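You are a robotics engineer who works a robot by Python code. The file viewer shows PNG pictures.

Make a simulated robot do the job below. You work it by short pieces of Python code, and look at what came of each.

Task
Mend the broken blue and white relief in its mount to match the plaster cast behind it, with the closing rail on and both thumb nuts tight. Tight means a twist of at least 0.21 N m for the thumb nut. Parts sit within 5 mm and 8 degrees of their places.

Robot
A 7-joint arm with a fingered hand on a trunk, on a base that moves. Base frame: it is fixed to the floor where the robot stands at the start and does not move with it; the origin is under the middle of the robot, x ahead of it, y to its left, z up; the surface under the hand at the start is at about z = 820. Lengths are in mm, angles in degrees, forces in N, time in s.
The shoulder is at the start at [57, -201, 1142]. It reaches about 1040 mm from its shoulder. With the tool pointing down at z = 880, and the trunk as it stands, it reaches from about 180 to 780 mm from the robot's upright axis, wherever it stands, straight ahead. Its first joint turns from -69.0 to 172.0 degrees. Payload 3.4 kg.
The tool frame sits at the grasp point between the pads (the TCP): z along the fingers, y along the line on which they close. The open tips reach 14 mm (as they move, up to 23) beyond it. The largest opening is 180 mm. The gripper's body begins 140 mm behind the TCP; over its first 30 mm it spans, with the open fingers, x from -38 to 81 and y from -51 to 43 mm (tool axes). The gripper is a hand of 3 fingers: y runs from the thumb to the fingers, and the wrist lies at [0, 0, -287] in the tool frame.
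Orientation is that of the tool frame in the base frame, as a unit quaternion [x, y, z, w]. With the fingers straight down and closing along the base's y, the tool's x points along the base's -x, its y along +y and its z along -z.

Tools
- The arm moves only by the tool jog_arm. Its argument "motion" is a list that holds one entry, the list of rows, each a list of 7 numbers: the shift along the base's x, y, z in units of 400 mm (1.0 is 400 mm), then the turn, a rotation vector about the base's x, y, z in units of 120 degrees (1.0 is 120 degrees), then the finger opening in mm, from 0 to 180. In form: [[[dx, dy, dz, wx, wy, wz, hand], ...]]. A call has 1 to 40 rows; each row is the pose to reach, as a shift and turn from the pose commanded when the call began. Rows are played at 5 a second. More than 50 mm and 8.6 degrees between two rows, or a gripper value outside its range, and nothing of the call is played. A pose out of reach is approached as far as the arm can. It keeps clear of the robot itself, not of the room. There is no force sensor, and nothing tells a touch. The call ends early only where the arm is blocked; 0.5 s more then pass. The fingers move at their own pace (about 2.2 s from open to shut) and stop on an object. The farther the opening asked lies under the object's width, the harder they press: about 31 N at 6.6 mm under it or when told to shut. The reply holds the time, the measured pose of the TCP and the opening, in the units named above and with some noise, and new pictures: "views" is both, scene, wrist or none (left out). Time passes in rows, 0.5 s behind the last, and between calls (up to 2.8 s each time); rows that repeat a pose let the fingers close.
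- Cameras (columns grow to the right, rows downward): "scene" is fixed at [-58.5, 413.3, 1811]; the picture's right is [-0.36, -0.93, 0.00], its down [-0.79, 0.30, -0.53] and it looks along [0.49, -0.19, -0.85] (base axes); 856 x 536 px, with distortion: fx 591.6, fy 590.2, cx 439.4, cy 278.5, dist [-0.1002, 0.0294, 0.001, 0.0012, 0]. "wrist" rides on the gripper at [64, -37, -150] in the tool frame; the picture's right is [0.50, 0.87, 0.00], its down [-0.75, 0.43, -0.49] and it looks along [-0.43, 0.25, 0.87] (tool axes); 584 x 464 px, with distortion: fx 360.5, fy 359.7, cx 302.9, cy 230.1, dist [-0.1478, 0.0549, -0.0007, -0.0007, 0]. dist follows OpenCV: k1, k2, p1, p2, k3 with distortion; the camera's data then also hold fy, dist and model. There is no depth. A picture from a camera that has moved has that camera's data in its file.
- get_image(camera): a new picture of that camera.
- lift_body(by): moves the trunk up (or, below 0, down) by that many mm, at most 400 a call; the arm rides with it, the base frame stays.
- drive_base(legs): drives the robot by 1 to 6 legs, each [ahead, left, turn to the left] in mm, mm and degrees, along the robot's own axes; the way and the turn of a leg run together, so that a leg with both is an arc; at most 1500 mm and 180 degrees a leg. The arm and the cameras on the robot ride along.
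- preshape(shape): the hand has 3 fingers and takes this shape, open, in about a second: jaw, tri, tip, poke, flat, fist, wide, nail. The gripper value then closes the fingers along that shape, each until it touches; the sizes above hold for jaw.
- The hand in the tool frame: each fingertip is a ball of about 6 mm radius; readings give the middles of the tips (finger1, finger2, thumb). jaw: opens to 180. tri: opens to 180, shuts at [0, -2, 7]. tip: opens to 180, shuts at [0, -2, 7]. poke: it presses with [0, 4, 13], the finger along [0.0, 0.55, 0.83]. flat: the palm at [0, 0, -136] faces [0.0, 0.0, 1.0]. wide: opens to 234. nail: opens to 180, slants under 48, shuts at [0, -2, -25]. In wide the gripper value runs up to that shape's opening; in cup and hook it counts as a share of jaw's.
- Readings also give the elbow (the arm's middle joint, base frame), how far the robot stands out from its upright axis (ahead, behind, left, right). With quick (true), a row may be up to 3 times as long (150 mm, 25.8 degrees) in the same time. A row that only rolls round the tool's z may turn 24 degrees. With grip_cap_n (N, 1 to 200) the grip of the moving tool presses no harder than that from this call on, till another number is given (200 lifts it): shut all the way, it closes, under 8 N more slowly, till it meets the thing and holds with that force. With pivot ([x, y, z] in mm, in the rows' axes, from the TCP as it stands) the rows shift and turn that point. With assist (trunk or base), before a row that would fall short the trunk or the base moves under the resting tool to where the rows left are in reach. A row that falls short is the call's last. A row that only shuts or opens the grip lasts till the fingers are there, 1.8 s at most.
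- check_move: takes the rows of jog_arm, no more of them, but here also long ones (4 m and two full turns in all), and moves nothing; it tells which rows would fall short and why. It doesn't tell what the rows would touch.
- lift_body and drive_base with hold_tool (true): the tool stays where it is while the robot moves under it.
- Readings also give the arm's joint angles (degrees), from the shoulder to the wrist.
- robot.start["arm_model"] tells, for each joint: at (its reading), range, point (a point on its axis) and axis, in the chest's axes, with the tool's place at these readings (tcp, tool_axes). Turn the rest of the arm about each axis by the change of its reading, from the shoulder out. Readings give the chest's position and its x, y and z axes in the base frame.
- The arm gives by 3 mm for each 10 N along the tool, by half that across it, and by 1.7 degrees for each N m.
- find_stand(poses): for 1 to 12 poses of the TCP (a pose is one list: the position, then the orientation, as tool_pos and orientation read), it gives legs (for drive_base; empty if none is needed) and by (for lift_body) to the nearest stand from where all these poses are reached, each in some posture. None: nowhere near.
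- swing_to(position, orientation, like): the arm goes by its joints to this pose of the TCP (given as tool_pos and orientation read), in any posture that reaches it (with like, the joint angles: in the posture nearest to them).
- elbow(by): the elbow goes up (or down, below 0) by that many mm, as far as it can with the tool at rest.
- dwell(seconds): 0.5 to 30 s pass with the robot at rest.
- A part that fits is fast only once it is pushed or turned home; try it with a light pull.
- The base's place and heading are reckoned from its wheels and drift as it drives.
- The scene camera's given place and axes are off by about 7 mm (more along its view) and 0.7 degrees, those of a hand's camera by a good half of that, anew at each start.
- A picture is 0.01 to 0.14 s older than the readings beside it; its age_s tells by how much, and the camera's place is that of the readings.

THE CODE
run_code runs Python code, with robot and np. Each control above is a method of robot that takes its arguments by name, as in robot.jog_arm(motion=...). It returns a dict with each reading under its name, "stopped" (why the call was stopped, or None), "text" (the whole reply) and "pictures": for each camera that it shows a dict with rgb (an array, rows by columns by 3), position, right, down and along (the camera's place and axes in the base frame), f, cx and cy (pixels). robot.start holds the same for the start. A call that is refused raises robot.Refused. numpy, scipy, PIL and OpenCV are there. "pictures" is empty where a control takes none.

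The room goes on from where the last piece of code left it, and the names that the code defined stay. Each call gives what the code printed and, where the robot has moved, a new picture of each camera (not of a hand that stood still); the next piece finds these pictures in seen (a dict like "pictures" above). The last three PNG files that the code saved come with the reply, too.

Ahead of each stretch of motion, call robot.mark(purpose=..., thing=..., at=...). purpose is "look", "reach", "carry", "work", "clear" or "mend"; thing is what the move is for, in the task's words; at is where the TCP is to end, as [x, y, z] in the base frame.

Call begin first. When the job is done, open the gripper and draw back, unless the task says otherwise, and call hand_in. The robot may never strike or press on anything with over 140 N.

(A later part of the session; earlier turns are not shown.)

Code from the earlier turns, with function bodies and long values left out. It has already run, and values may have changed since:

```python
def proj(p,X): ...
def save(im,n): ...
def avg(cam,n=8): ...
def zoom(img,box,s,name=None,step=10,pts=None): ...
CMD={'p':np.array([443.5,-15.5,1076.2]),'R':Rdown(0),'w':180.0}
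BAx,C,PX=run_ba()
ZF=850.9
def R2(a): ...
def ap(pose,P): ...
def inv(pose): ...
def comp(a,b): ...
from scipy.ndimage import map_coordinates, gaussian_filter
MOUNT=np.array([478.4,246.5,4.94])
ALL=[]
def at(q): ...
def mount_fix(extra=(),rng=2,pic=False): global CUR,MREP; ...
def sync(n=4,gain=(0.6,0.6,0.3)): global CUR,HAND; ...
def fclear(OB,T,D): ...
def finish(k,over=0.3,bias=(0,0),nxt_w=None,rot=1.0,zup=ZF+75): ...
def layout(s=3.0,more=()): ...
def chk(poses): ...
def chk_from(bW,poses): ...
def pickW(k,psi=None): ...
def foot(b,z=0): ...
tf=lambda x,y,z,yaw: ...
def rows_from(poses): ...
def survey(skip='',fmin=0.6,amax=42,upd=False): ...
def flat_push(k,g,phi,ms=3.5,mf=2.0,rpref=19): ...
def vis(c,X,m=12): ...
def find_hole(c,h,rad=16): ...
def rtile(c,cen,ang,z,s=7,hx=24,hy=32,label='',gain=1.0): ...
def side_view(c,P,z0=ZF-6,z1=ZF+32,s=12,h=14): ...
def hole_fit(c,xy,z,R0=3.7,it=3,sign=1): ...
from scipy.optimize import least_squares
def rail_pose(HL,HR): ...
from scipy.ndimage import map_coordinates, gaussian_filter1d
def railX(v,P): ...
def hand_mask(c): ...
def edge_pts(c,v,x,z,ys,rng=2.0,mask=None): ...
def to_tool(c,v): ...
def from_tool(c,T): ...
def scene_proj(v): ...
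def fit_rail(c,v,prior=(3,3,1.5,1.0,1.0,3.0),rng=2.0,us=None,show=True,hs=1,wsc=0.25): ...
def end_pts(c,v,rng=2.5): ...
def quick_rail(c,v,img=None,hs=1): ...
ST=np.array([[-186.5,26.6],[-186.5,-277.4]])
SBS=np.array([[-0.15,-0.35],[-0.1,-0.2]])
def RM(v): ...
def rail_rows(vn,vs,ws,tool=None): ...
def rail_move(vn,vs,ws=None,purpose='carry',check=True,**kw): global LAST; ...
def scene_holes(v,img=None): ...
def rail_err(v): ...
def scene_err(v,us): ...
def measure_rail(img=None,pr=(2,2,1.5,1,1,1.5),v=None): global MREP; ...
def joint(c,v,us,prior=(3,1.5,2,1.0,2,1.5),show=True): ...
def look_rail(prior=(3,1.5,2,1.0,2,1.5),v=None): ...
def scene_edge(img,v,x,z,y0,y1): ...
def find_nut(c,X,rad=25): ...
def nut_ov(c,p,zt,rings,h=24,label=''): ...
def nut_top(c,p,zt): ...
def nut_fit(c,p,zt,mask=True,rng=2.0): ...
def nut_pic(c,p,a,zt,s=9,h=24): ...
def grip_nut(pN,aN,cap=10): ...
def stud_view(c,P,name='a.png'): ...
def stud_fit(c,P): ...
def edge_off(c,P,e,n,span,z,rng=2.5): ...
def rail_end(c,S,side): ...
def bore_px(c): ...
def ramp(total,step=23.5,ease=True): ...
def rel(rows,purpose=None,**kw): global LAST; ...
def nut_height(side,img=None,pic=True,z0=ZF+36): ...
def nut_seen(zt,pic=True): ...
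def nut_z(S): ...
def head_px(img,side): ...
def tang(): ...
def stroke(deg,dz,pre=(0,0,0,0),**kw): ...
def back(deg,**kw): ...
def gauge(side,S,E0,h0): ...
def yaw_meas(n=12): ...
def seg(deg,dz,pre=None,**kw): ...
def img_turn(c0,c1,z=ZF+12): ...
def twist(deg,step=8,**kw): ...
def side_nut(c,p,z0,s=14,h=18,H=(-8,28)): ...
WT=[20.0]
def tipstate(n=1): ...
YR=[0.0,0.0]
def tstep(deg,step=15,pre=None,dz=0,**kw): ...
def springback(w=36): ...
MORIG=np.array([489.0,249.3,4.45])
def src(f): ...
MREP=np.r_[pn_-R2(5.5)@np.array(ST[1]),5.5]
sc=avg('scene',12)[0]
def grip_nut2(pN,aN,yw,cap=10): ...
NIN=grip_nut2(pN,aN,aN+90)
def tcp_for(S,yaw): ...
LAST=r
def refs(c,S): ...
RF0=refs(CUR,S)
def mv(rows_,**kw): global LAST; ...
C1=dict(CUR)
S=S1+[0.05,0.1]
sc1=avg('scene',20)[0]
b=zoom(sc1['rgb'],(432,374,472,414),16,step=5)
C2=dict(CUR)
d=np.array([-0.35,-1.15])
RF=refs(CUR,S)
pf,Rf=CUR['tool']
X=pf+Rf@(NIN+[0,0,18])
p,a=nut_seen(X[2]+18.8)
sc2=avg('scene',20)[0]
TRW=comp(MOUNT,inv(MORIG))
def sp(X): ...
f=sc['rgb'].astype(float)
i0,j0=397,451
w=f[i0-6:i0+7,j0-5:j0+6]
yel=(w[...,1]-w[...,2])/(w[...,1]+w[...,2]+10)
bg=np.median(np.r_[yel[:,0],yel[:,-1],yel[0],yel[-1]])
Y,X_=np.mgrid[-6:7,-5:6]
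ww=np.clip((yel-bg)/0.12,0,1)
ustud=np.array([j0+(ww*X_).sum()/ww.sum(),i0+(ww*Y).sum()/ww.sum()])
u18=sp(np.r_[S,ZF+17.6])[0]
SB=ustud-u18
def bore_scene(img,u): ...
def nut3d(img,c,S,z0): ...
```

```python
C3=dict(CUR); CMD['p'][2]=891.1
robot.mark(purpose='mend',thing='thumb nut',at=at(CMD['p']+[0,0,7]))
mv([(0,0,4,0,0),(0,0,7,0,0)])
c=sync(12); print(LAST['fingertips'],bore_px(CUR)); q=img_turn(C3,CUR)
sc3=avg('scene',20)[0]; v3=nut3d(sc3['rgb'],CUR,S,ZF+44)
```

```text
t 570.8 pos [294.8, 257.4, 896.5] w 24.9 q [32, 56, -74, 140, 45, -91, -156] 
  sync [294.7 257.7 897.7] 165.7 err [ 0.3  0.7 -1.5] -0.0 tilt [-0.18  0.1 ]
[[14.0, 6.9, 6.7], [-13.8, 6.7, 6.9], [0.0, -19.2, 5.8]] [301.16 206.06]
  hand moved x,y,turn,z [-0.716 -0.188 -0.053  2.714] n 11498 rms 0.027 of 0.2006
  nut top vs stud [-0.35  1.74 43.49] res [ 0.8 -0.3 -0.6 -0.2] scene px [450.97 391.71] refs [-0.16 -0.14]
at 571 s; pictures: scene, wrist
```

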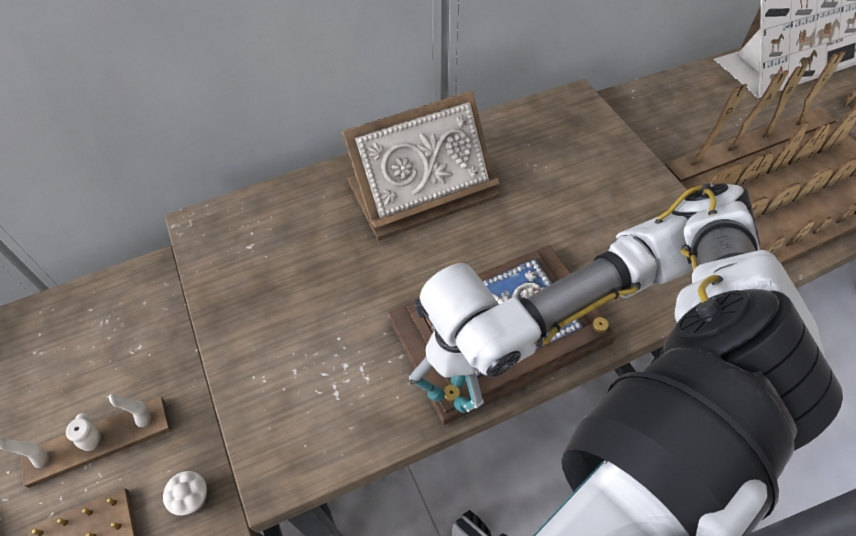

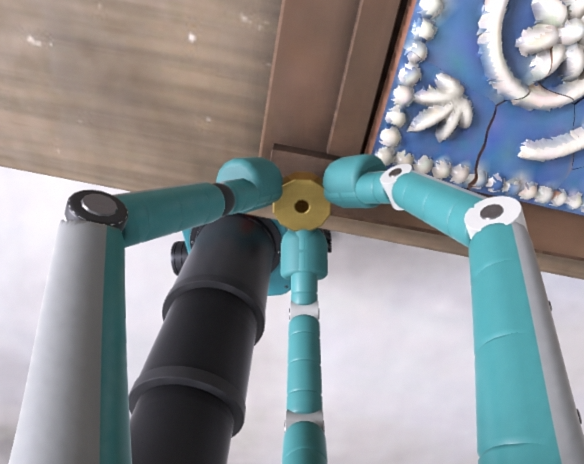

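```python
C4=dict(CUR); CMD['p'][2]=898.1
robot.mark(purpose='carry',thing='thumb nut',at=at(CMD['p']+[0,-1.9,-2]))
mv([(0,-1.9,0,0,0),(0,-1.9,-2.0,0,0)])
c=sync(12); print(LAST['fingertips'],bore_px(CUR)); q=img_turn(C4,CUR)
sc4=avg('scene',20)[0]; v4=nut3d(sc4['rgb'],CUR,S,ZF+43.5)
```

```text
t 571.5 pos [293.4, 254.9, 894.5] w 24.9 q [32, 57, -74, 140, 44, -91, -156] 
  sync [294.  255.3 895.6] 165.67 err [-1.2 -0.8 -1.5] -0.1 tilt [-0.18  0.09]
[[14.0, 6.9, 6.7], [-13.8, 6.7, 6.9], [0.0, -19.2, 5.8]] [301.15 206.06]
  hand moved x,y,turn,z [-0.075 -2.34  -0.011 -1.174] n 11782 rms 0.0257 of 0.2024
  nut top vs stud [-0.33 -0.69 41.96] res [ 0.4 -0.1 -0.3 -0.1] scene px [452.36 391.53] refs [-0.57 -0.13]
at 571 s; pictures: scene, wrist
```

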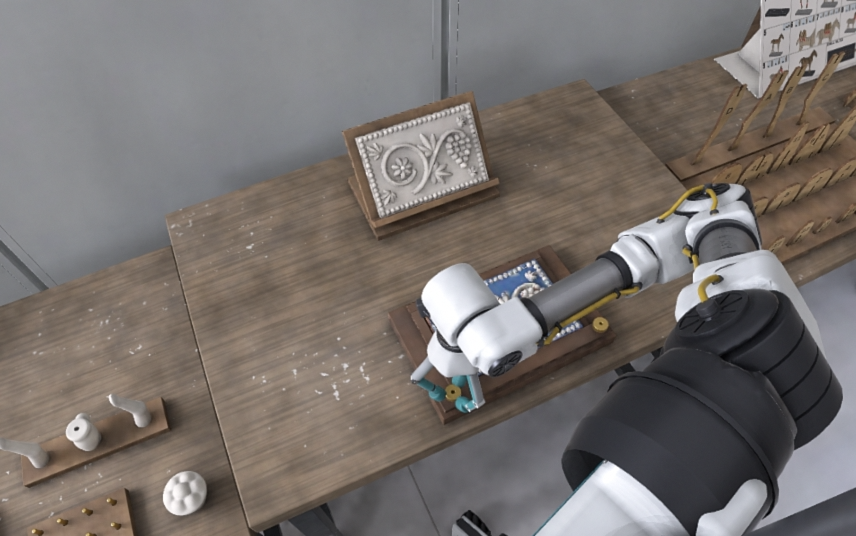

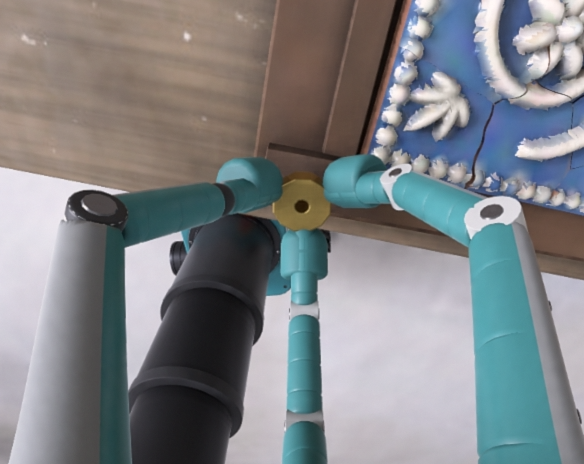

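```python
C5=dict(CUR); CMD['p'][2]=896.1
robot.mark(purpose='carry',thing='thumb nut',at=at(CMD['p']+[0.1,0.45,-6.5]))
mv([(0.1,0.45,-1,0,0),(0.1,0.45,-3,0,0),(0.1,0.45,-5,0,0),(0.1,0.45,-6.5,0,0)])
c=sync(12); print(LAST['fingertips'],bore_px(CUR)); q=img_turn(C5,CUR)
sc5=avg('scene',20)[0]; v5=nut3d(sc5['rgb'],CUR,S,ZF+39)
```

```text
t 572.5 pos [294.0, 256.3, 888.9] w 24.9 q [31, 56, -75, 140, 44, -90, -156] 
  sync [294.  256.  889.6] 165.66 err [-0.1  0.4  0. ] -0.0 tilt [-0.14  0.03]
[[14.0, 6.9, 6.7], [-13.8, 6.7, 6.9], [0.0, -19.2, 5.8]] [301.32 205.99]
  hand moved x,y,turn,z [-0.058  1.023  0.039 -6.271] n 11695 rms 0.0324 of 0.2034
  nut top vs stud [-0.34 -0.06 35.95] res [ 2.5 -0.9 -1.8 -0.7] scene px [451.61 393.15] refs [-0.49  0.11]
at 572 s; pictures: scene, wrist
```

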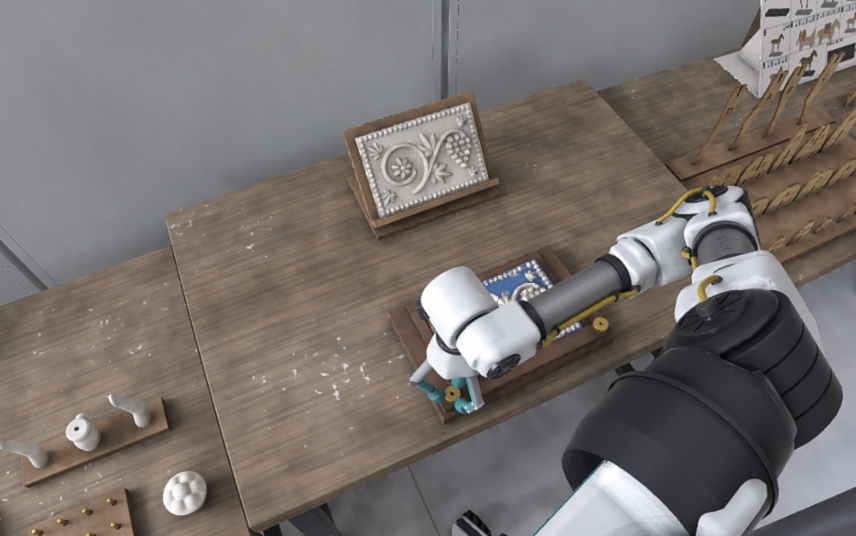

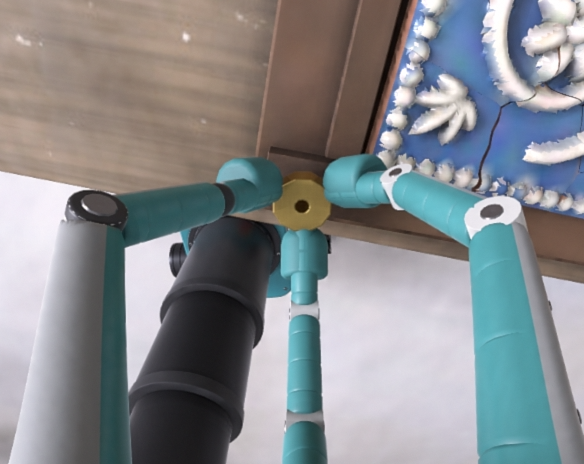

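```python
p,a=nut_seen(ZF+36); d=p-CUR['tool'][0][:2]; print(d)
d=np.array([1.0,3.3])
rws=[(0,0,-1.5,0,0),(0,0,-2.8,0,0),(0,0,-2.8,0,38),(*d,-4.2,0,38),(*d,-4.2,0,0)]+[(*d,-4.2-0.9*f,-318*f,0) for f in ramp(318)]
r=rel(rws,'work',grip_cap_n=10); sync(8); print('  tips',tang(),'w',LAST['width'],'J7',LAST['joint angles'][6])
sc6=avg('scene',16)[0]; zoom(sc6['rgb'],(422,364,482,424),12,'b.png',step=5)
p,a=nut_seen(ZF+32.5); print(refs(CUR,S))
```

```text
nut - tcp [0.64 2.98] along view -1.42 sideways -2.7 flat 13.3 vs fingers -2.3 r 13.45 n 50 bore [-0.   -0.19]
[0.64150757 2.98218661]
t 578.5 pos [294.8, 258.7, 883.4] w 22.4 q [0, 35, -38, 136, 29, -110, 138] 
  sync [294.8 259.2 884.3] -152.14 err [-0.3 -0.2 -0.6] 0.3 tilt [-0.08  0.36]
  tips (array([ 0.9,  0.1, -0.3]), array([18.3, 16.3, 16.5])) w 22.4 J7 137.7
  nut - tcp [ 0.95 -1.15] along view 0.46 sideways 1.42 flat 29.3 vs fingers 1.5 r 13.45 n 57 bore [-0.49 -0.05]
{'far': (0.15, 17, 0.57), 'near': (-1.65, 18, 0.12), 'wall': (-1.3, 5, 0.03), 'base': (-1.1, 19, 0.71), 'end': (-0.55, 4, 0.04)}
at 578 s; pictures: scene, wrist, b.png, a.png
```

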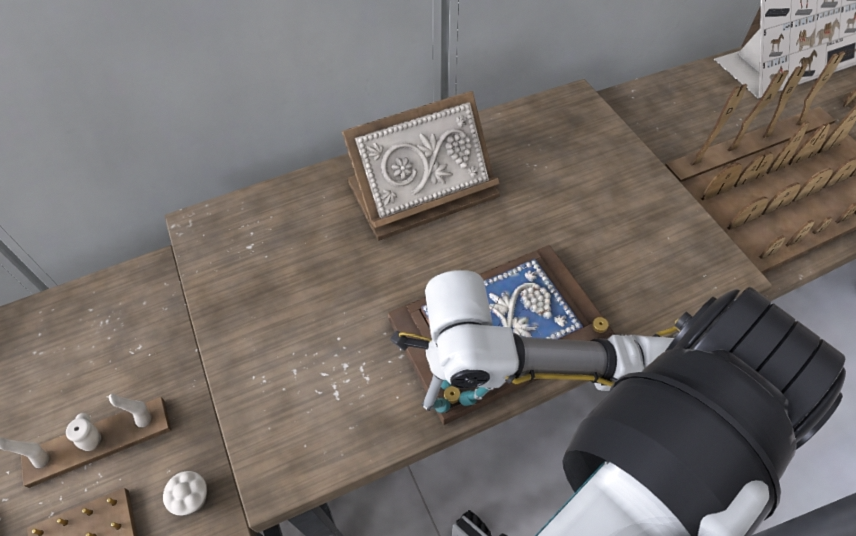

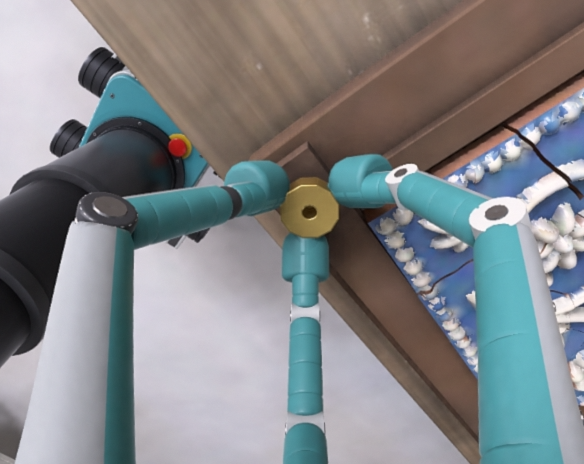

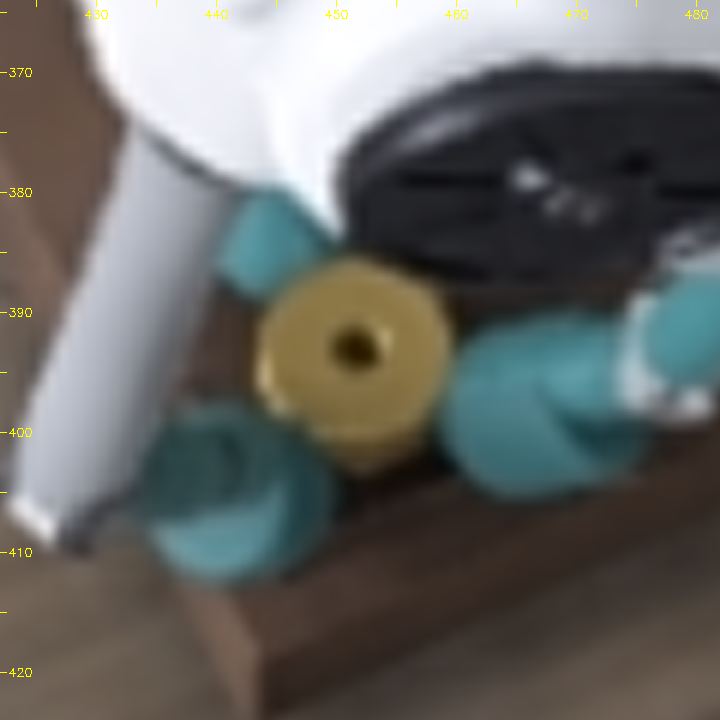

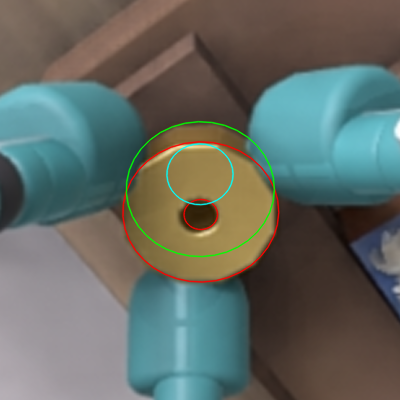

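```python
print(LAST['elbow'],LAST['chest position'],LAST['fingertips'])
v6=nut3d(sc6['rgb'],CUR,S,ZF+33)
def head_c(img,u):
    """centre of the head's top face in the scene picture, from its far rim and sides"""
    f=img.astype(float); y=gaussian_filter((f[...,0]+f[...,1])/2-f[...,2],0.3); an=np.radians(np.arange(0,360,8)); E=np.c_[np.cos(an),np.sin(an)]; rr=np.arange(5,10.5,0.05); P=u+E[:,None]*rr[None,:,None]
    v=map_coordinates(y,[P[...,1],P[...,0]],order=3); j=np.gradient(gaussian_filter1d(v,6,axis=1),axis=1).argmin(1); return u+E*rr[j][:,None],an
for s_ in (sc2,sc3,sc4,sc5,sc6):
    b=bore_scene(s_['rgb'],np.array([451.3,392.5])); print(b.round(2))
save(np.hstack([zoom(s_['rgb'],(436,380,466,410),16,step=5) for s_ in (sc4,sc5,sc6)]),'a.png')
```

```text
[128.0, -48.4, 1074.7] [-55.1, 305.9, 1401.4] [[15.7, 9.4, 6.6], [-14.1, 8.1, 6.9], [-0.1, -16.5, 7.4]]
  nut top vs stud [ 8.300e-01 -2.000e-02  3.294e+01] res [ 0.5 -0.5 -0.4 -0.4] scene px [451.58 393.18] refs [-0.47 -0.95]
[450.59 391.83]
[450.97 391.71]
[452.36 391.53]
[451.61 393.15]
[451.58 393.18]
at 578 s; pictures: a.png
```

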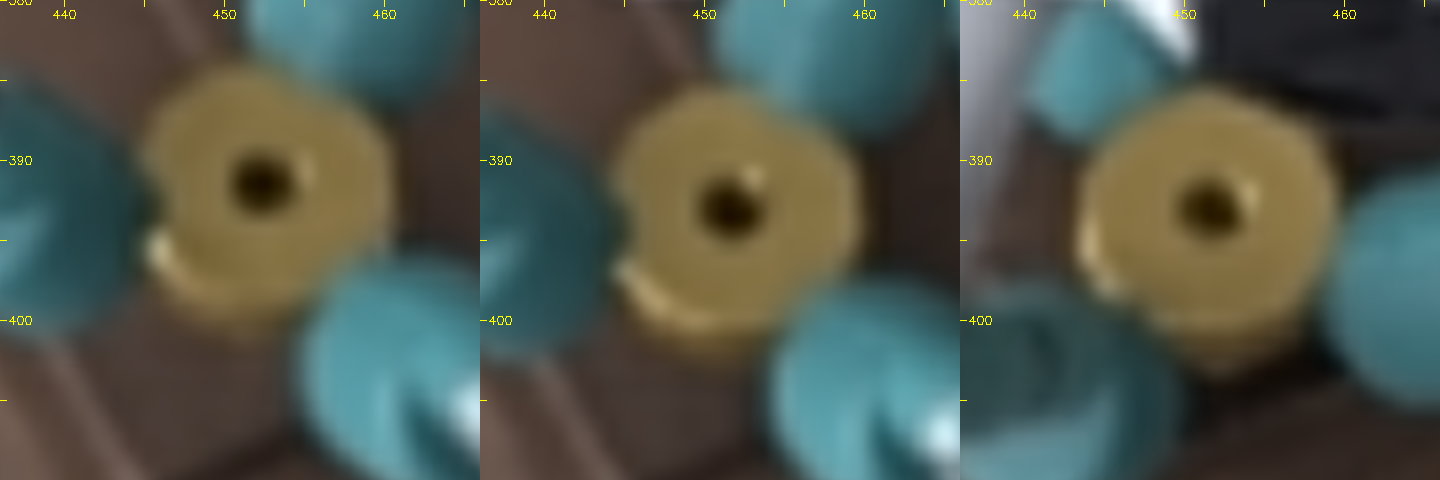

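```python
def wind(deg,d=(0,0,0)):
    r=rel([(0,0,0,0,38)]+[(d[0]*f,d[1]*f,d[2]*f,deg*f,38) for f in ramp(deg)],'work'); sync(8); print('  J7',LAST['joint angles'][6],'elbow',LAST['elbow']); return r
def look_nut(h0):
    s_=avg('scene',16)[0]; v=nut3d(s_['rgb'],CUR,S,ZF+h0); p,a=nut_seen(ZF+v[2]); return v,p,a
wind(330)
v,p,a=look_nut(32.5); print('tcp z above floor',CUR['tool'][0][2]-ZF)
```

```text
t 583.2 pos [295.5, 260.1, 884.0] w 38.4 q [52, 58, -98, 139, 45, -80, -160] 
  sync [295.2 259.7 884.2] 177.93 err [ 0.5  0.9 -0.3] 0.1 tilt [0.15 0.16]
  J7 -160.5 elbow [308.9, -95.7, 1255.7]
  nut top vs stud [ 0.55 -0.13 33.03] res [ 1.2 -0.6 -0.9 -0.4] scene px [451.61 393.3 ] refs [-1.02 -0.36]
  nut - tcp [-0.15 -1.08] along view 0.64 sideways 0.89 flat 29.4 vs fingers 1.5 r 13.57 n 108 bore [-0.08 -0.08]
tcp z above floor 33.34135700507454
at 583 s; pictures: scene, wrist, a.png
```

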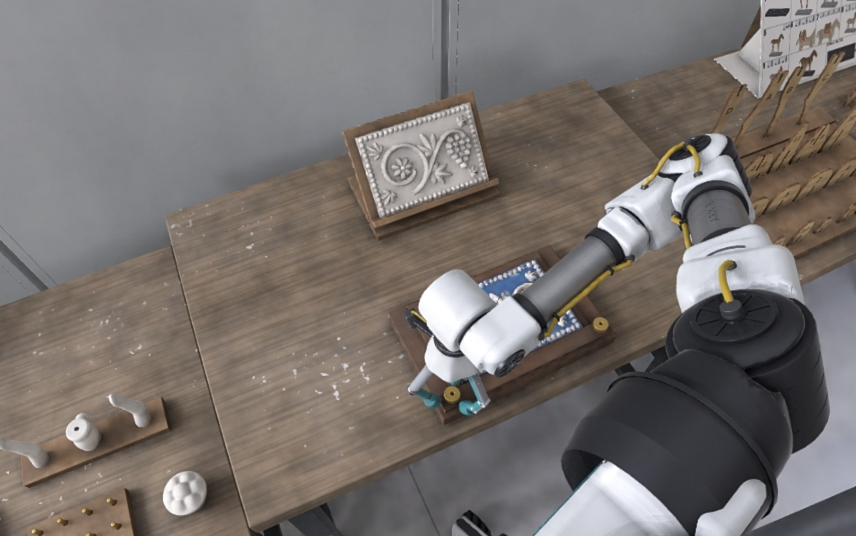

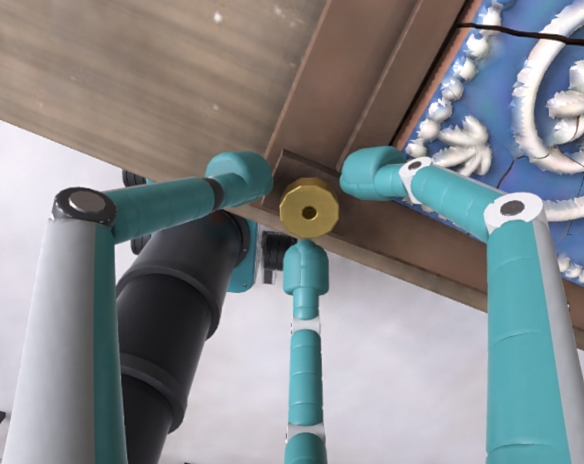

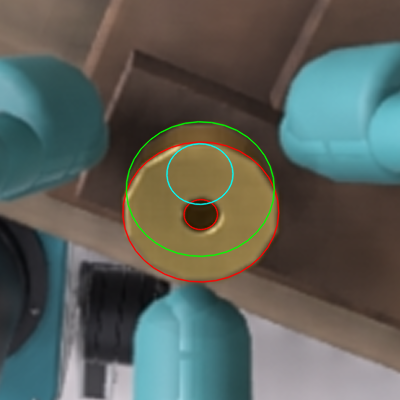

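```python
def stroke2(deg,dz,pre=(0,0,0,0),w=20,**kw):
    x,y,z,a=pre; rows_=([(x,y,z,a,38)] if np.abs(pre).max()>0 else [])+[(x,y,z,a,w),(x,y,z,a,w)]+[(x,y,z+dz*f,a-deg*f,w) for f in ramp(deg)]
    r=rel(rows_,'work',**kw); sync(6); print('  tips',tipstate(),'w',LAST['width'],'J7',LAST['joint angles'][6]); return r
HL=[(0,v.round(2).tolist(),a)]
stroke2(330,-0.9,(-0.1,-0.8,0.3,1.5),grip_cap_n=10); p,a=nut_seen(ZF+32.1)
wind(330); v,p,a=look_nut(32); HL.append((330,v.round(2).tolist(),a)); print('tcp z above floor',CUR['tool'][0][2]-ZF)
```

```text
t 588.2 pos [296.2, 257.8, 881.9] w 26.5 q [1, 36, -39, 137, 30, -109, 138] 
  sync [295.2 258.4 883.4] -150.81 err [ 0.3 -0.9 -0.8] -0.4 tilt [0.16 0.32]
  tips (array([17.3, 15.8, 16.4]), array([-0.6, -1.6, -0.1]), array([6.6, 6.7, 5.7])) w 26.5 J7 137.9
  nut - tcp [-0.12  0.39] along view -0.27 sideways -0.3 flat 4.7 vs fingers 5.6 r 13.4 n 58 bore [-0.43 -0.04]
t 593.0 pos [295.1, 259.6, 882.3] w 38.5 q [53, 58, -99, 139, 46, -80, -162] 
  sync [295.3 259.1 883.1] 179.42 err [ 0.   1.2 -1. ] 0.4 tilt [0.01 0.12]
  J7 -162.1 elbow [311.7, -95.1, 1258.2]
  nut top vs stud [ 0.63 -0.04 31.77] res [ 1.5 -0.8 -1.1 -0.6] scene px [451.48 393.59] refs [-1.25 -0.11]
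  nut - tcp [-0.39 -0.19] along view 0.43 sideways -0.03 flat 4.3 vs fingers 4.9 r 13.51 n 111 bore [-0.23 -0.1 ]
tcp z above floor 32.19223100831482
at 593 s; pictures: scene, wrist, a.png
```

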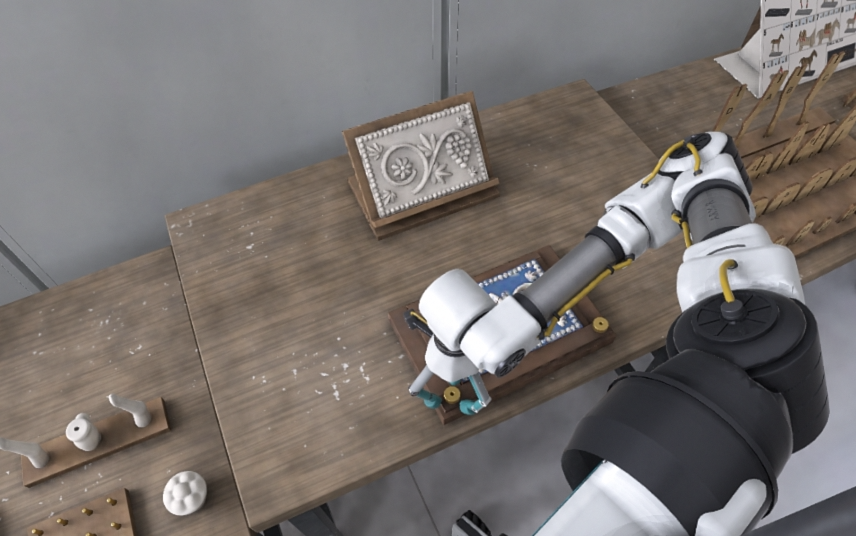

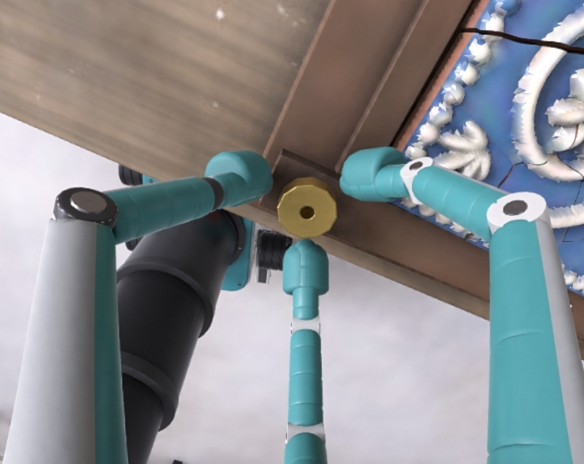

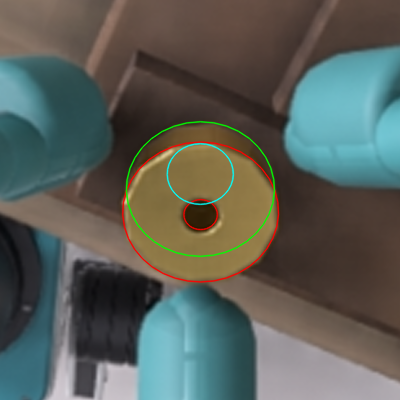

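```python
for k in range(2):
    off=(a-CMD['yaw']+15)%30-15; pa=float(np.clip(off*0.6,-3,3)); d=np.clip(p-CUR['tool'][0][:2],-1,1)*0.6
    r=stroke2(330+pa,-0.9,(*d,0,pa)); p,a=nut_seen(ZF+v[2]-0.9)
    lat=tipstate()[1]
    if r['stopped'] or abs(lat.mean())>2.5: print('resistance'); break
    wind(330); v,p,a=look_nut(v[2]-0.9); HL.append((330,v.round(2).tolist(),a)); print('tcp z above floor',CUR['tool'][0][2]-ZF)
```

```text
t 597.9 pos [295.7, 257.7, 882.1] w 24.6 q [1, 37, -40, 136, 30, -109, 138] 
  sync [295.3 258.7 882.4] -150.66 err [ 0.5 -0.6  0.6] -0.1 tilt [-0.16  0.09]
  tips (array([16.3, 17.7, 16.4]), array([-0.1, -0.2, -0.2]), array([7.1, 7.1, 5.8])) w 24.6 J7 138.2
  nut - tcp [-0.1  -0.77] along view 0.71 sideways 0.31 flat 6.9 vs fingers 7.6 r 13.44 n 58 bore [-0.42 -0.06]
t 602.6 pos [295.6, 259.2, 884.2] w 39.8 q [52, 58, -99, 139, 45, -80, -162] 
  sync [295.2 259.  882.9] 179.51 err [-0.2  0.6  1.6] 0.3 tilt [ 0.02 -0.03]
  J7 -161.8 elbow [309.7, -93.0, 1256.3]
  nut top vs stud [ 0.76 -0.16 30.99] res [ 1.3 -0.7 -1.  -0.5] scene px [451.53 393.66] refs [-0.84 -0.45]
  nut - tcp [ 0.21 -0.48] along view 0.05 sideways 0.52 flat 5.5 vs fingers 6.0 r 13.46 n 114 bore [-0.21 -0.05]
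tcp z above floor 31.95206942769903
t 607.8 pos [294.2, 258.5, 881.7] w 26.4 q [1, 37, -40, 136, 31, -109, 139] 
  sync [294.7 258.5 881.9] -150.54 err [-1.1 -0.3 -0.1] -0.1 tilt [-0.33  0.35]
  tips (array([18.4, 16.5, 16.2]), array([-1.1, -1.4, -0.8]), array([6.9, 6. , 5.7])) w 26.4 J7 138.7
  nut - tcp [ 1.41 -0.25] along view -0.5 sideways 1.34 flat 7.1 vs fingers 7.6 r 13.44 n 58 bore [-0.39 -0.01]
t 612.5 pos [295.5, 258.3, 881.7] w 37.2 q [53, 58, -100, 138, 45, -80, -162] 
  sync [295.2 258.6 881.9] 179.42 err [ 0.9  0.2 -0.2] -0.1 tilt [0.03 0.08]
  J7 -161.5 elbow [308.7, -92.3, 1258.3]
  nut top vs stud [ 0.75 -0.2  30.59] res [ 1.6 -0.9 -1.2 -0.6] scene px [451.51 393.77] refs [-0.89 -0.2 ]
  nut - tcp [0.15 0.05] along view -0.16 sideways 0.03 flat 6.9 vs fingers 7.5 r 13.58 n 111 bore [-0.2  -0.05]
tcp z above floor 30.96133223270931
at 612 s; pictures: scene, wrist, a.png
```

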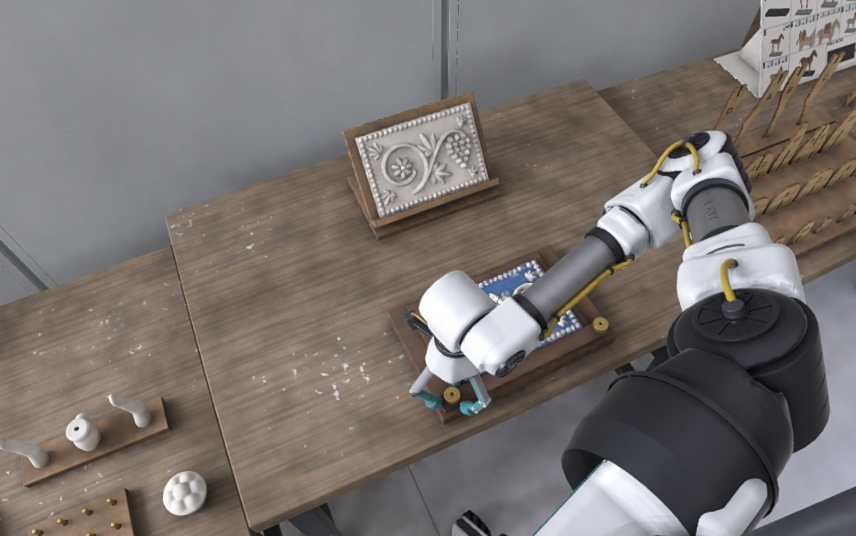

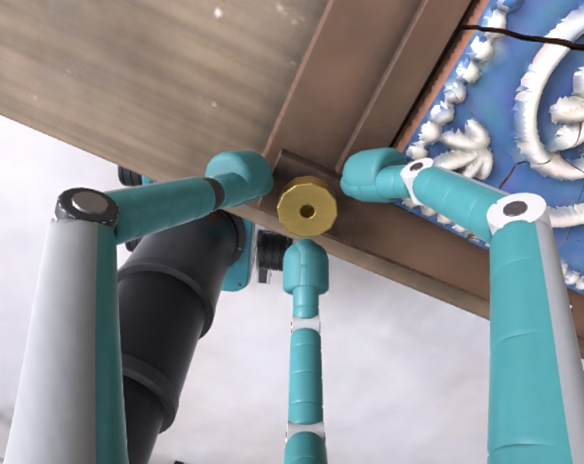

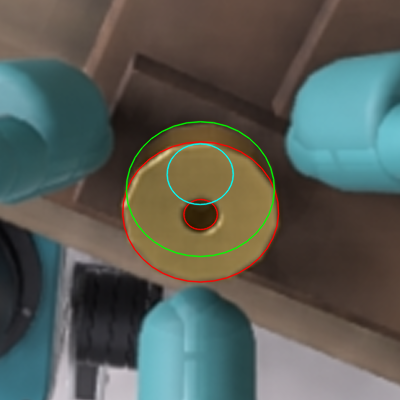

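```python
WT[0]=20; off=(a-CMD['yaw']+15)%30-15
stroke2(150,-0.5,(0.1,0,-0.5,min(off,6)),grip_cap_n=11); p,a=nut_seen(ZF+30)
YR[:]=[0,yaw_meas(40)]; lag0=(a-CMD['yaw']+15)%30-15; tot=150; print('lag0',lag0)
for k in range(5):
    a0=a; lat,a,stp=tstep(25,13,dz=-0.07); tot+=25; miss=(a-(a0-25)+4)%30-4; print('   total',tot,'nut fell short by',round(miss,1))
    if stp or miss>4 or abs(lat.mean())>2.2: break
```

```text
t 615.7 pos [297.5, 258.0, 879.6] w 24.4 q [33, 56, -77, 138, 43, -89, -25] 
  sync [296.2 258.3 880.5] 35.5 err [ 1.5 -0.5 -1.1] 0.1 tilt [-0.07  0.  ]
  tips (array([17.9, 16.6, 17. ]), array([1.2, 0.5, 0.6]), array([6.1, 6.9, 5.9])) w 24.4 J7 -25.4
  nut - tcp [-0.02  0.4 ] along view 0.36 sideways 0.19 flat 9.8 vs fingers 4.3 r 13.38 n 58 bore [ 0.17 -0.06]
lag0 4.26814631328422
t 616.8 pos [297.6, 258.1, 879.5] w 24.5 q [29, 55, -73, 138, 42, -91, -2] 
  sync [296.5 258.2 880.3] 10.32 err [ 0.5 -0.2 -0.6] -0.3 tilt [-0.17  0.03]
  rad [17.7 16.6 17. ] lat [0.1 0.5 0.6] 0.4 z [5.4 6.9 5.9] w 24.5 J7 -2.0 wrist lag -0.42 flat 16.9 n 58
   total 175 nut fell short by 2.2
t 617.6 pos [297.8, 258.0, 879.3] w 24.6 q [25, 54, -68, 138, 41, -92, 21] 
  sync [296.5 257.7 880.1] -14.64 err [ 0.  -0.8 -0.2] 0.1 tilt [-0.01  0.18]
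  rad [17.2 16.6 17. ] lat [-0.9  0.5  0.6] 0.1 z [5.4 6.9 5.9] w 24.6 J7 20.9 wrist lag -0.18 flat 24.4 n 57
   total 200 nut fell short by 2.5
t 618.6 pos [298.0, 257.6, 879.4] w 24.3 q [22, 53, -64, 138, 41, -95, 44] 
  sync [297.1 257.6 880. ] -39.65 err [ 0.9 -0.2 -0.1] -0.0 tilt [-0.1  -0.07]
  rad [17.9 15.7 17.3] lat [-1.6 -1.4 -0.2] -1.1 z [6.9 7.  7.3] w 24.3 J7 44.4 wrist lag -0.28 flat 4.1 n 57
   total 225 nut fell short by 4.7
at 619 s; pictures: scene, wrist, a.png
```

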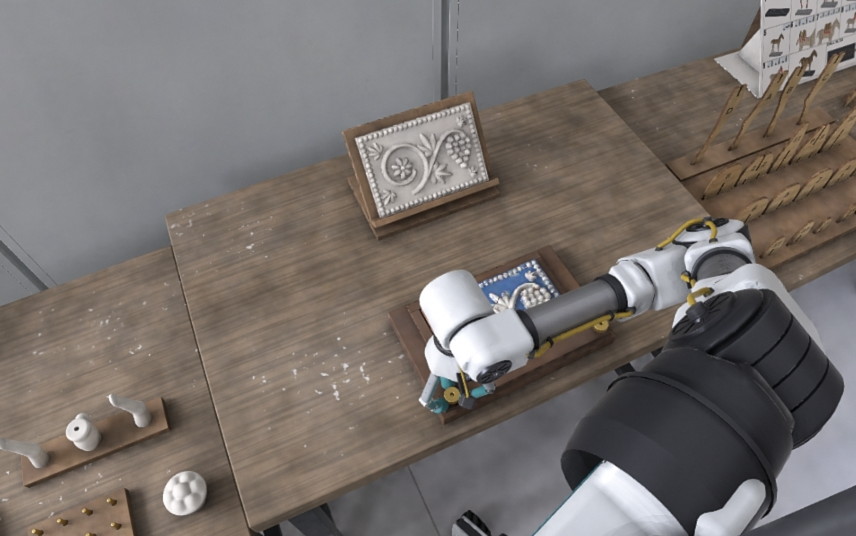

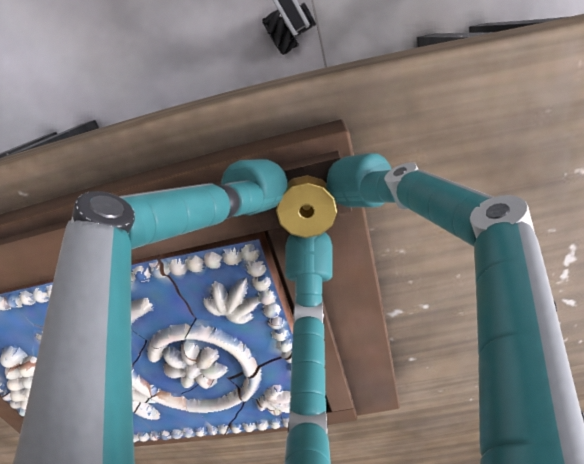

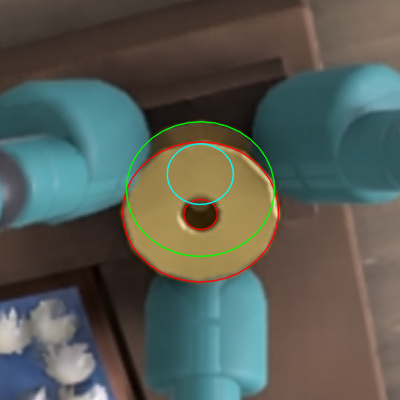

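```python
CS=dict(CUR)
a0=a; lat,a,stp=tstep(14,7); tot+=14; miss=(a-(a0-14)+4)%30-4; print('   total',tot,'nut fell short by',round(miss,1))
```

```text
t 619.5 pos [297.1, 258.5, 879.8] w 25.0 q [19, 52, -62, 138, 40, -96, 57] 
  sync [296.6 257.6 880. ] -53.56 err [-0.7  0.1 -0.1] 0.1 tilt [-0.    0.01]
  rad [17.5 15.7 17.3] lat [ 0.1 -1.4 -0.2] -0.5 z [6.  7.  7.3] w 25.0 J7 56.9 wrist lag -0.07 flat 22.2 n 54
   total 239 nut fell short by 2.0
at 619 s; pictures: scene, wrist, a.png
```

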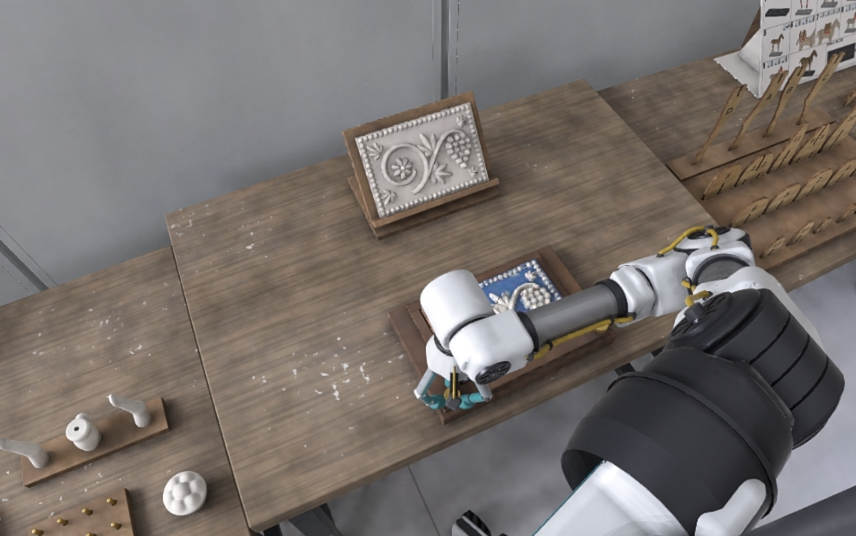

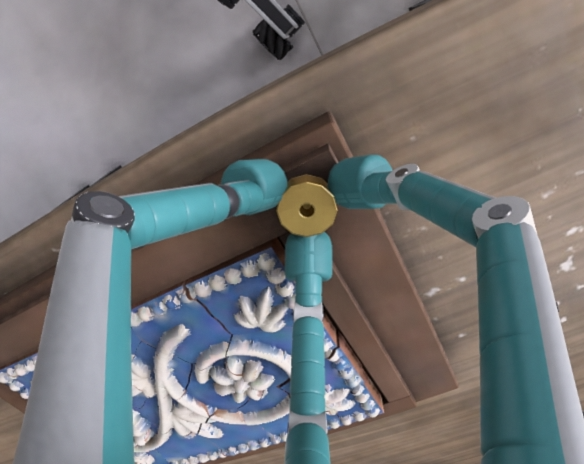

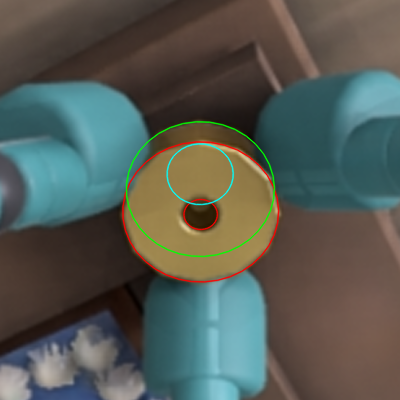

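```python
for k in range(4):
    a0=a; lat,a,stp=tstep(22,11,dz=-0.06); tot+=22; miss=(a-(a0-22)+5)%30-5; print('   total',tot,'nut fell short by',round(miss,1))
    if stp or miss>7 or abs(lat.mean())>2.0: break
```

```text
t 620.6 pos [291.3, 256.6, 880.5] w 22.9 q [15, 50, -57, 138, 39, -99, 77] 
  sync [290.7 256.8 880.1] -75.71 err [-5.9 -1.3  0.5] -0.2 tilt [-0.6  -0.14]
  rad [19.2 10.2 13.2] lat [-1.3  9.9  0.2] 2.9 z [6.6 5.2 4.3] w 22.9 J7 76.9 wrist lag -0.41 flat 23.2 n 54
   total 261 nut fell short by 23.0
at 621 s; pictures: scene, wrist, a.png
```

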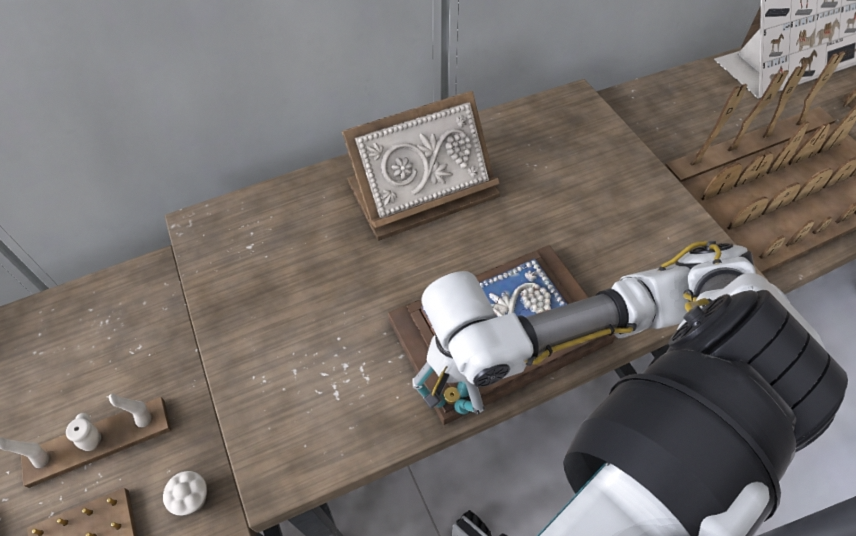

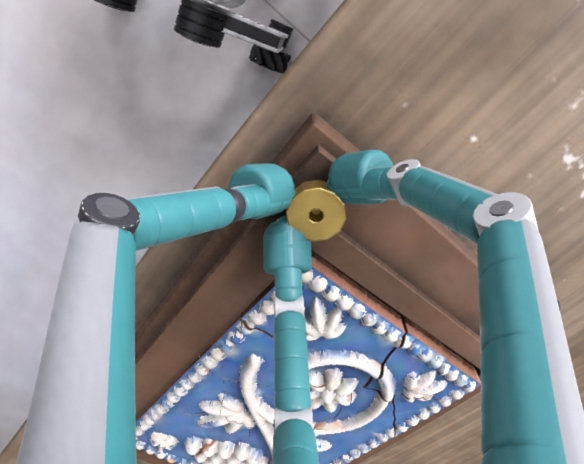

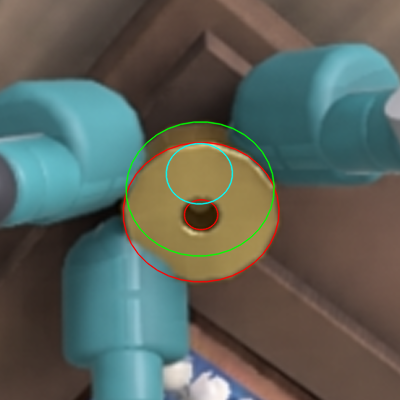

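```python
CMD['p']=np.array([296.6,257.6,880.0])
rel([(0,0,0,0,36),(0,0,-1.0,6,36),(0,0,-2.5,12,36),(0,0,-3.7,16.6,36)],'work'); sync(12); print(tipstate(),LAST['fingertips'])
p,a=nut_seen(ZF+29.0); print(refs(CUR,S)); M0=MREP.copy(); mount_fix(); print(MREP-M0, ap(MREP,ST[0]),S, CUR['tool'][0][2]-ZF)
s_=avg('scene',12)[0]; zoom(s_['rgb'],(412,354,492,434),10,'b.png',step=5)
```

```text
t 622.6 pos [295.8, 257.4, 877.0] w 37.2 q [18, 51, -60, 137, 40, -96, 62] 
  sync [295.9 257.6 876.5] -59.1 err [-1.1 -0.   0.7] 0.0 tilt [-0.38  0.09]
(array([24.8, 25.8, 24.8]), array([-0.2,  0.3,  0.6]), array([7.1, 7. , 7.2])) [[21.6, 12.2, 7.1], [-22.5, 12.6, 7.0], [0.6, -24.8, 7.2]]
  nut - tcp [ 0.54 -0.02] along view 0.48 sideways 0.24 flat 23.4 vs fingers -7.5 r 13.68 n 103 bore [ 0.   -0.02]
{'far': (0.4, 13, 0.24), 'near': (-0.35, 21, 0.15), 'wall': (-1.55, 6, 0.03), 'base': (-0.05, 12, 0.09), 'end': (-0.95, 1, 0.0)}
  mount [482.84 247.15   5.04] shift at hand [-0.83 -1.95 -0.05] tilt,dz [0.04 0.02 0.06] n 252
[-0.83554261 -2.0945404  -0.04552249] [294.72114712 257.24819929] [295.51096642 259.34201282] 25.610558056081913
at 623 s; pictures: scene, wrist, a.png, b.png
```

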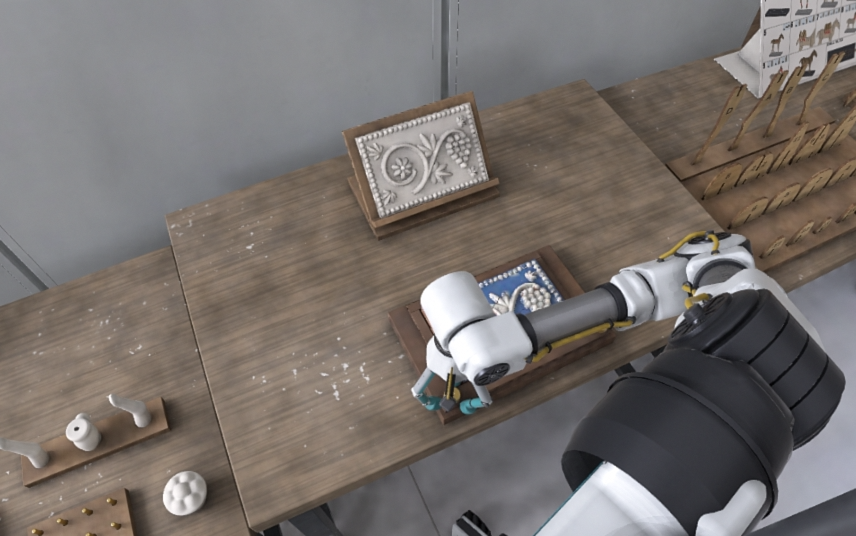

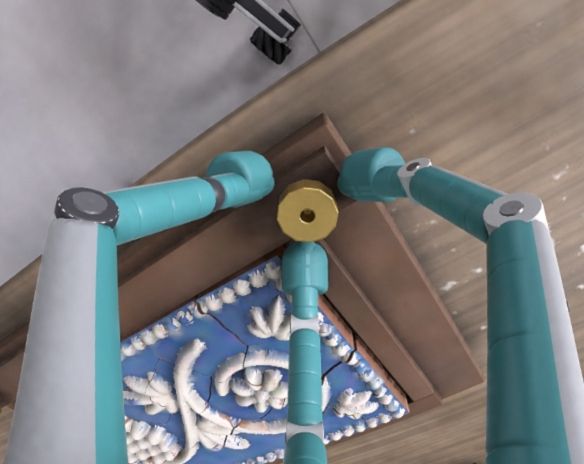

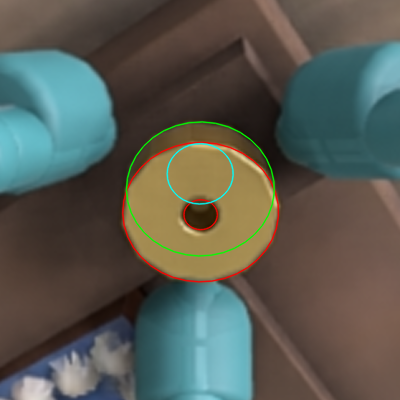

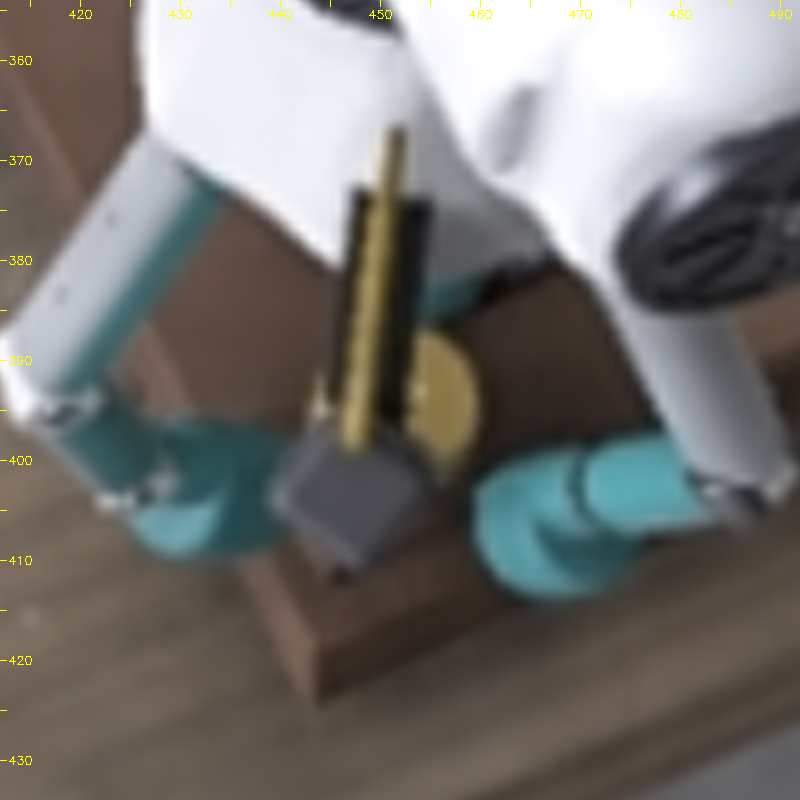

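```python
YR[:]=[0,yaw_meas(60)]; CT0=dict(CUR); CT0['rgb']=avg('wrist',12)[0]['rgb']; AF0=a; print(YR)
r=rel([(0.2,0.1,0,0,20),(0.2,0.1,0,0,20),(0.2,0.1,0,-4,20),(0.2,0.1,0,-8,20),(0.2,0.1,0,-12,20)],'work',grip_cap_n=30); YR[0]-=12
pcm=CMD['p'].copy(); ym=yaw_meas(60); sync(10); print(tipstate(),LAST['width'],'wrist lag',round(ym-YR[1]-YR[0],2))
p,a=nut_seen(ZF+29.5); q=img_turn(CT0,CUR); print('lag by picture',round(q[2]-YR[0],2))
```

```text
[0, np.float64(-59.06607322721715)]
t 624.8 pos [295.4, 257.6, 875.3] w 26.3 q [16, 50, -58, 137, 39, -97, 72] 
  sync [295.5 257.8 876.3] -70.9 err [-1.   0.3 -0.6] 0.3 tilt [-0.47  0.18]
(array([17.1, 17.3, 16. ]), array([-1.6, -2.3, -0.1]), array([6.1, 5.3, 6. ])) 26.3 wrist lag 0.31
  nut - tcp [ 1.24 -0.28] along view 1.12 sideways 0.6 flat 22.9 vs fingers 3.8 r 13.73 n 58 bore [-0.    0.05]
  hand moved x,y,turn,z [ 5.797  0.986 -2.263  2.392] n 26967 rms 0.2559 of 0.2004
lag by picture 9.74
at 625 s; pictures: scene, wrist, a.png
```

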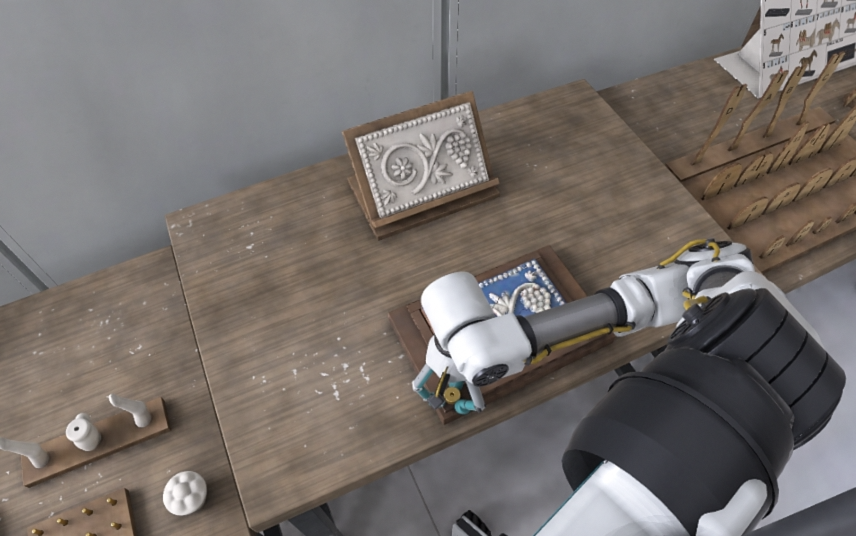

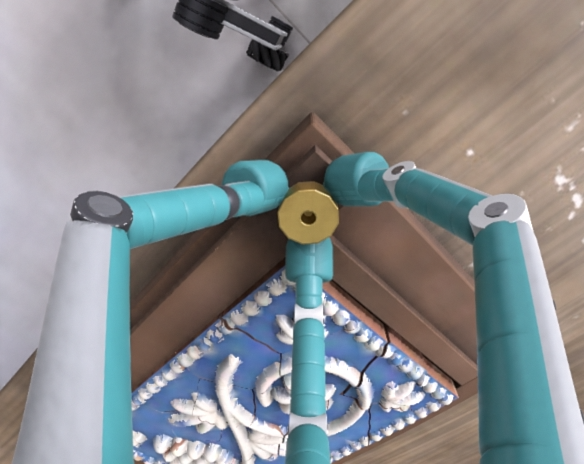

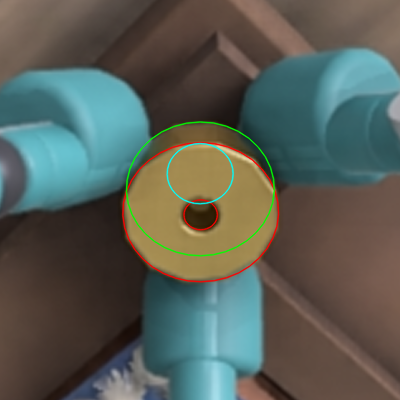

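```python
CT1=dict(CUR); lat,a,stp=tstep(5,2.5); q=img_turn(CT1,CUR)
print(LAST['fingertips'])
```

```text
t 625.8 pos [295.3, 258.8, 876.3] w 25.7 q [15, 49, -57, 137, 38, -98, 76] 
  sync [295.  258.3 876.2] -75.75 err [-0.8  0.8 -0.6] 0.2 tilt [-0.07  0.  ]
  rad [15.1 17.3 16.9] lat [-2.1 -2.3 -0.5] -1.6 z [5.9 5.3 5.1] w 25.7 J7 76.3 wrist lag 0.4 flat 22.9 n 60
  hand moved x,y,turn,z [ 4.000e-03  1.415e+00 -4.838e+00  8.720e-01] n 28654 rms 0.0381 of 0.1976
[[14.1, 5.7, 5.9], [-13.8, 10.6, 5.3], [-0.5, -16.9, 5.1]]
at 626 s; pictures: scene, wrist, a.png
```

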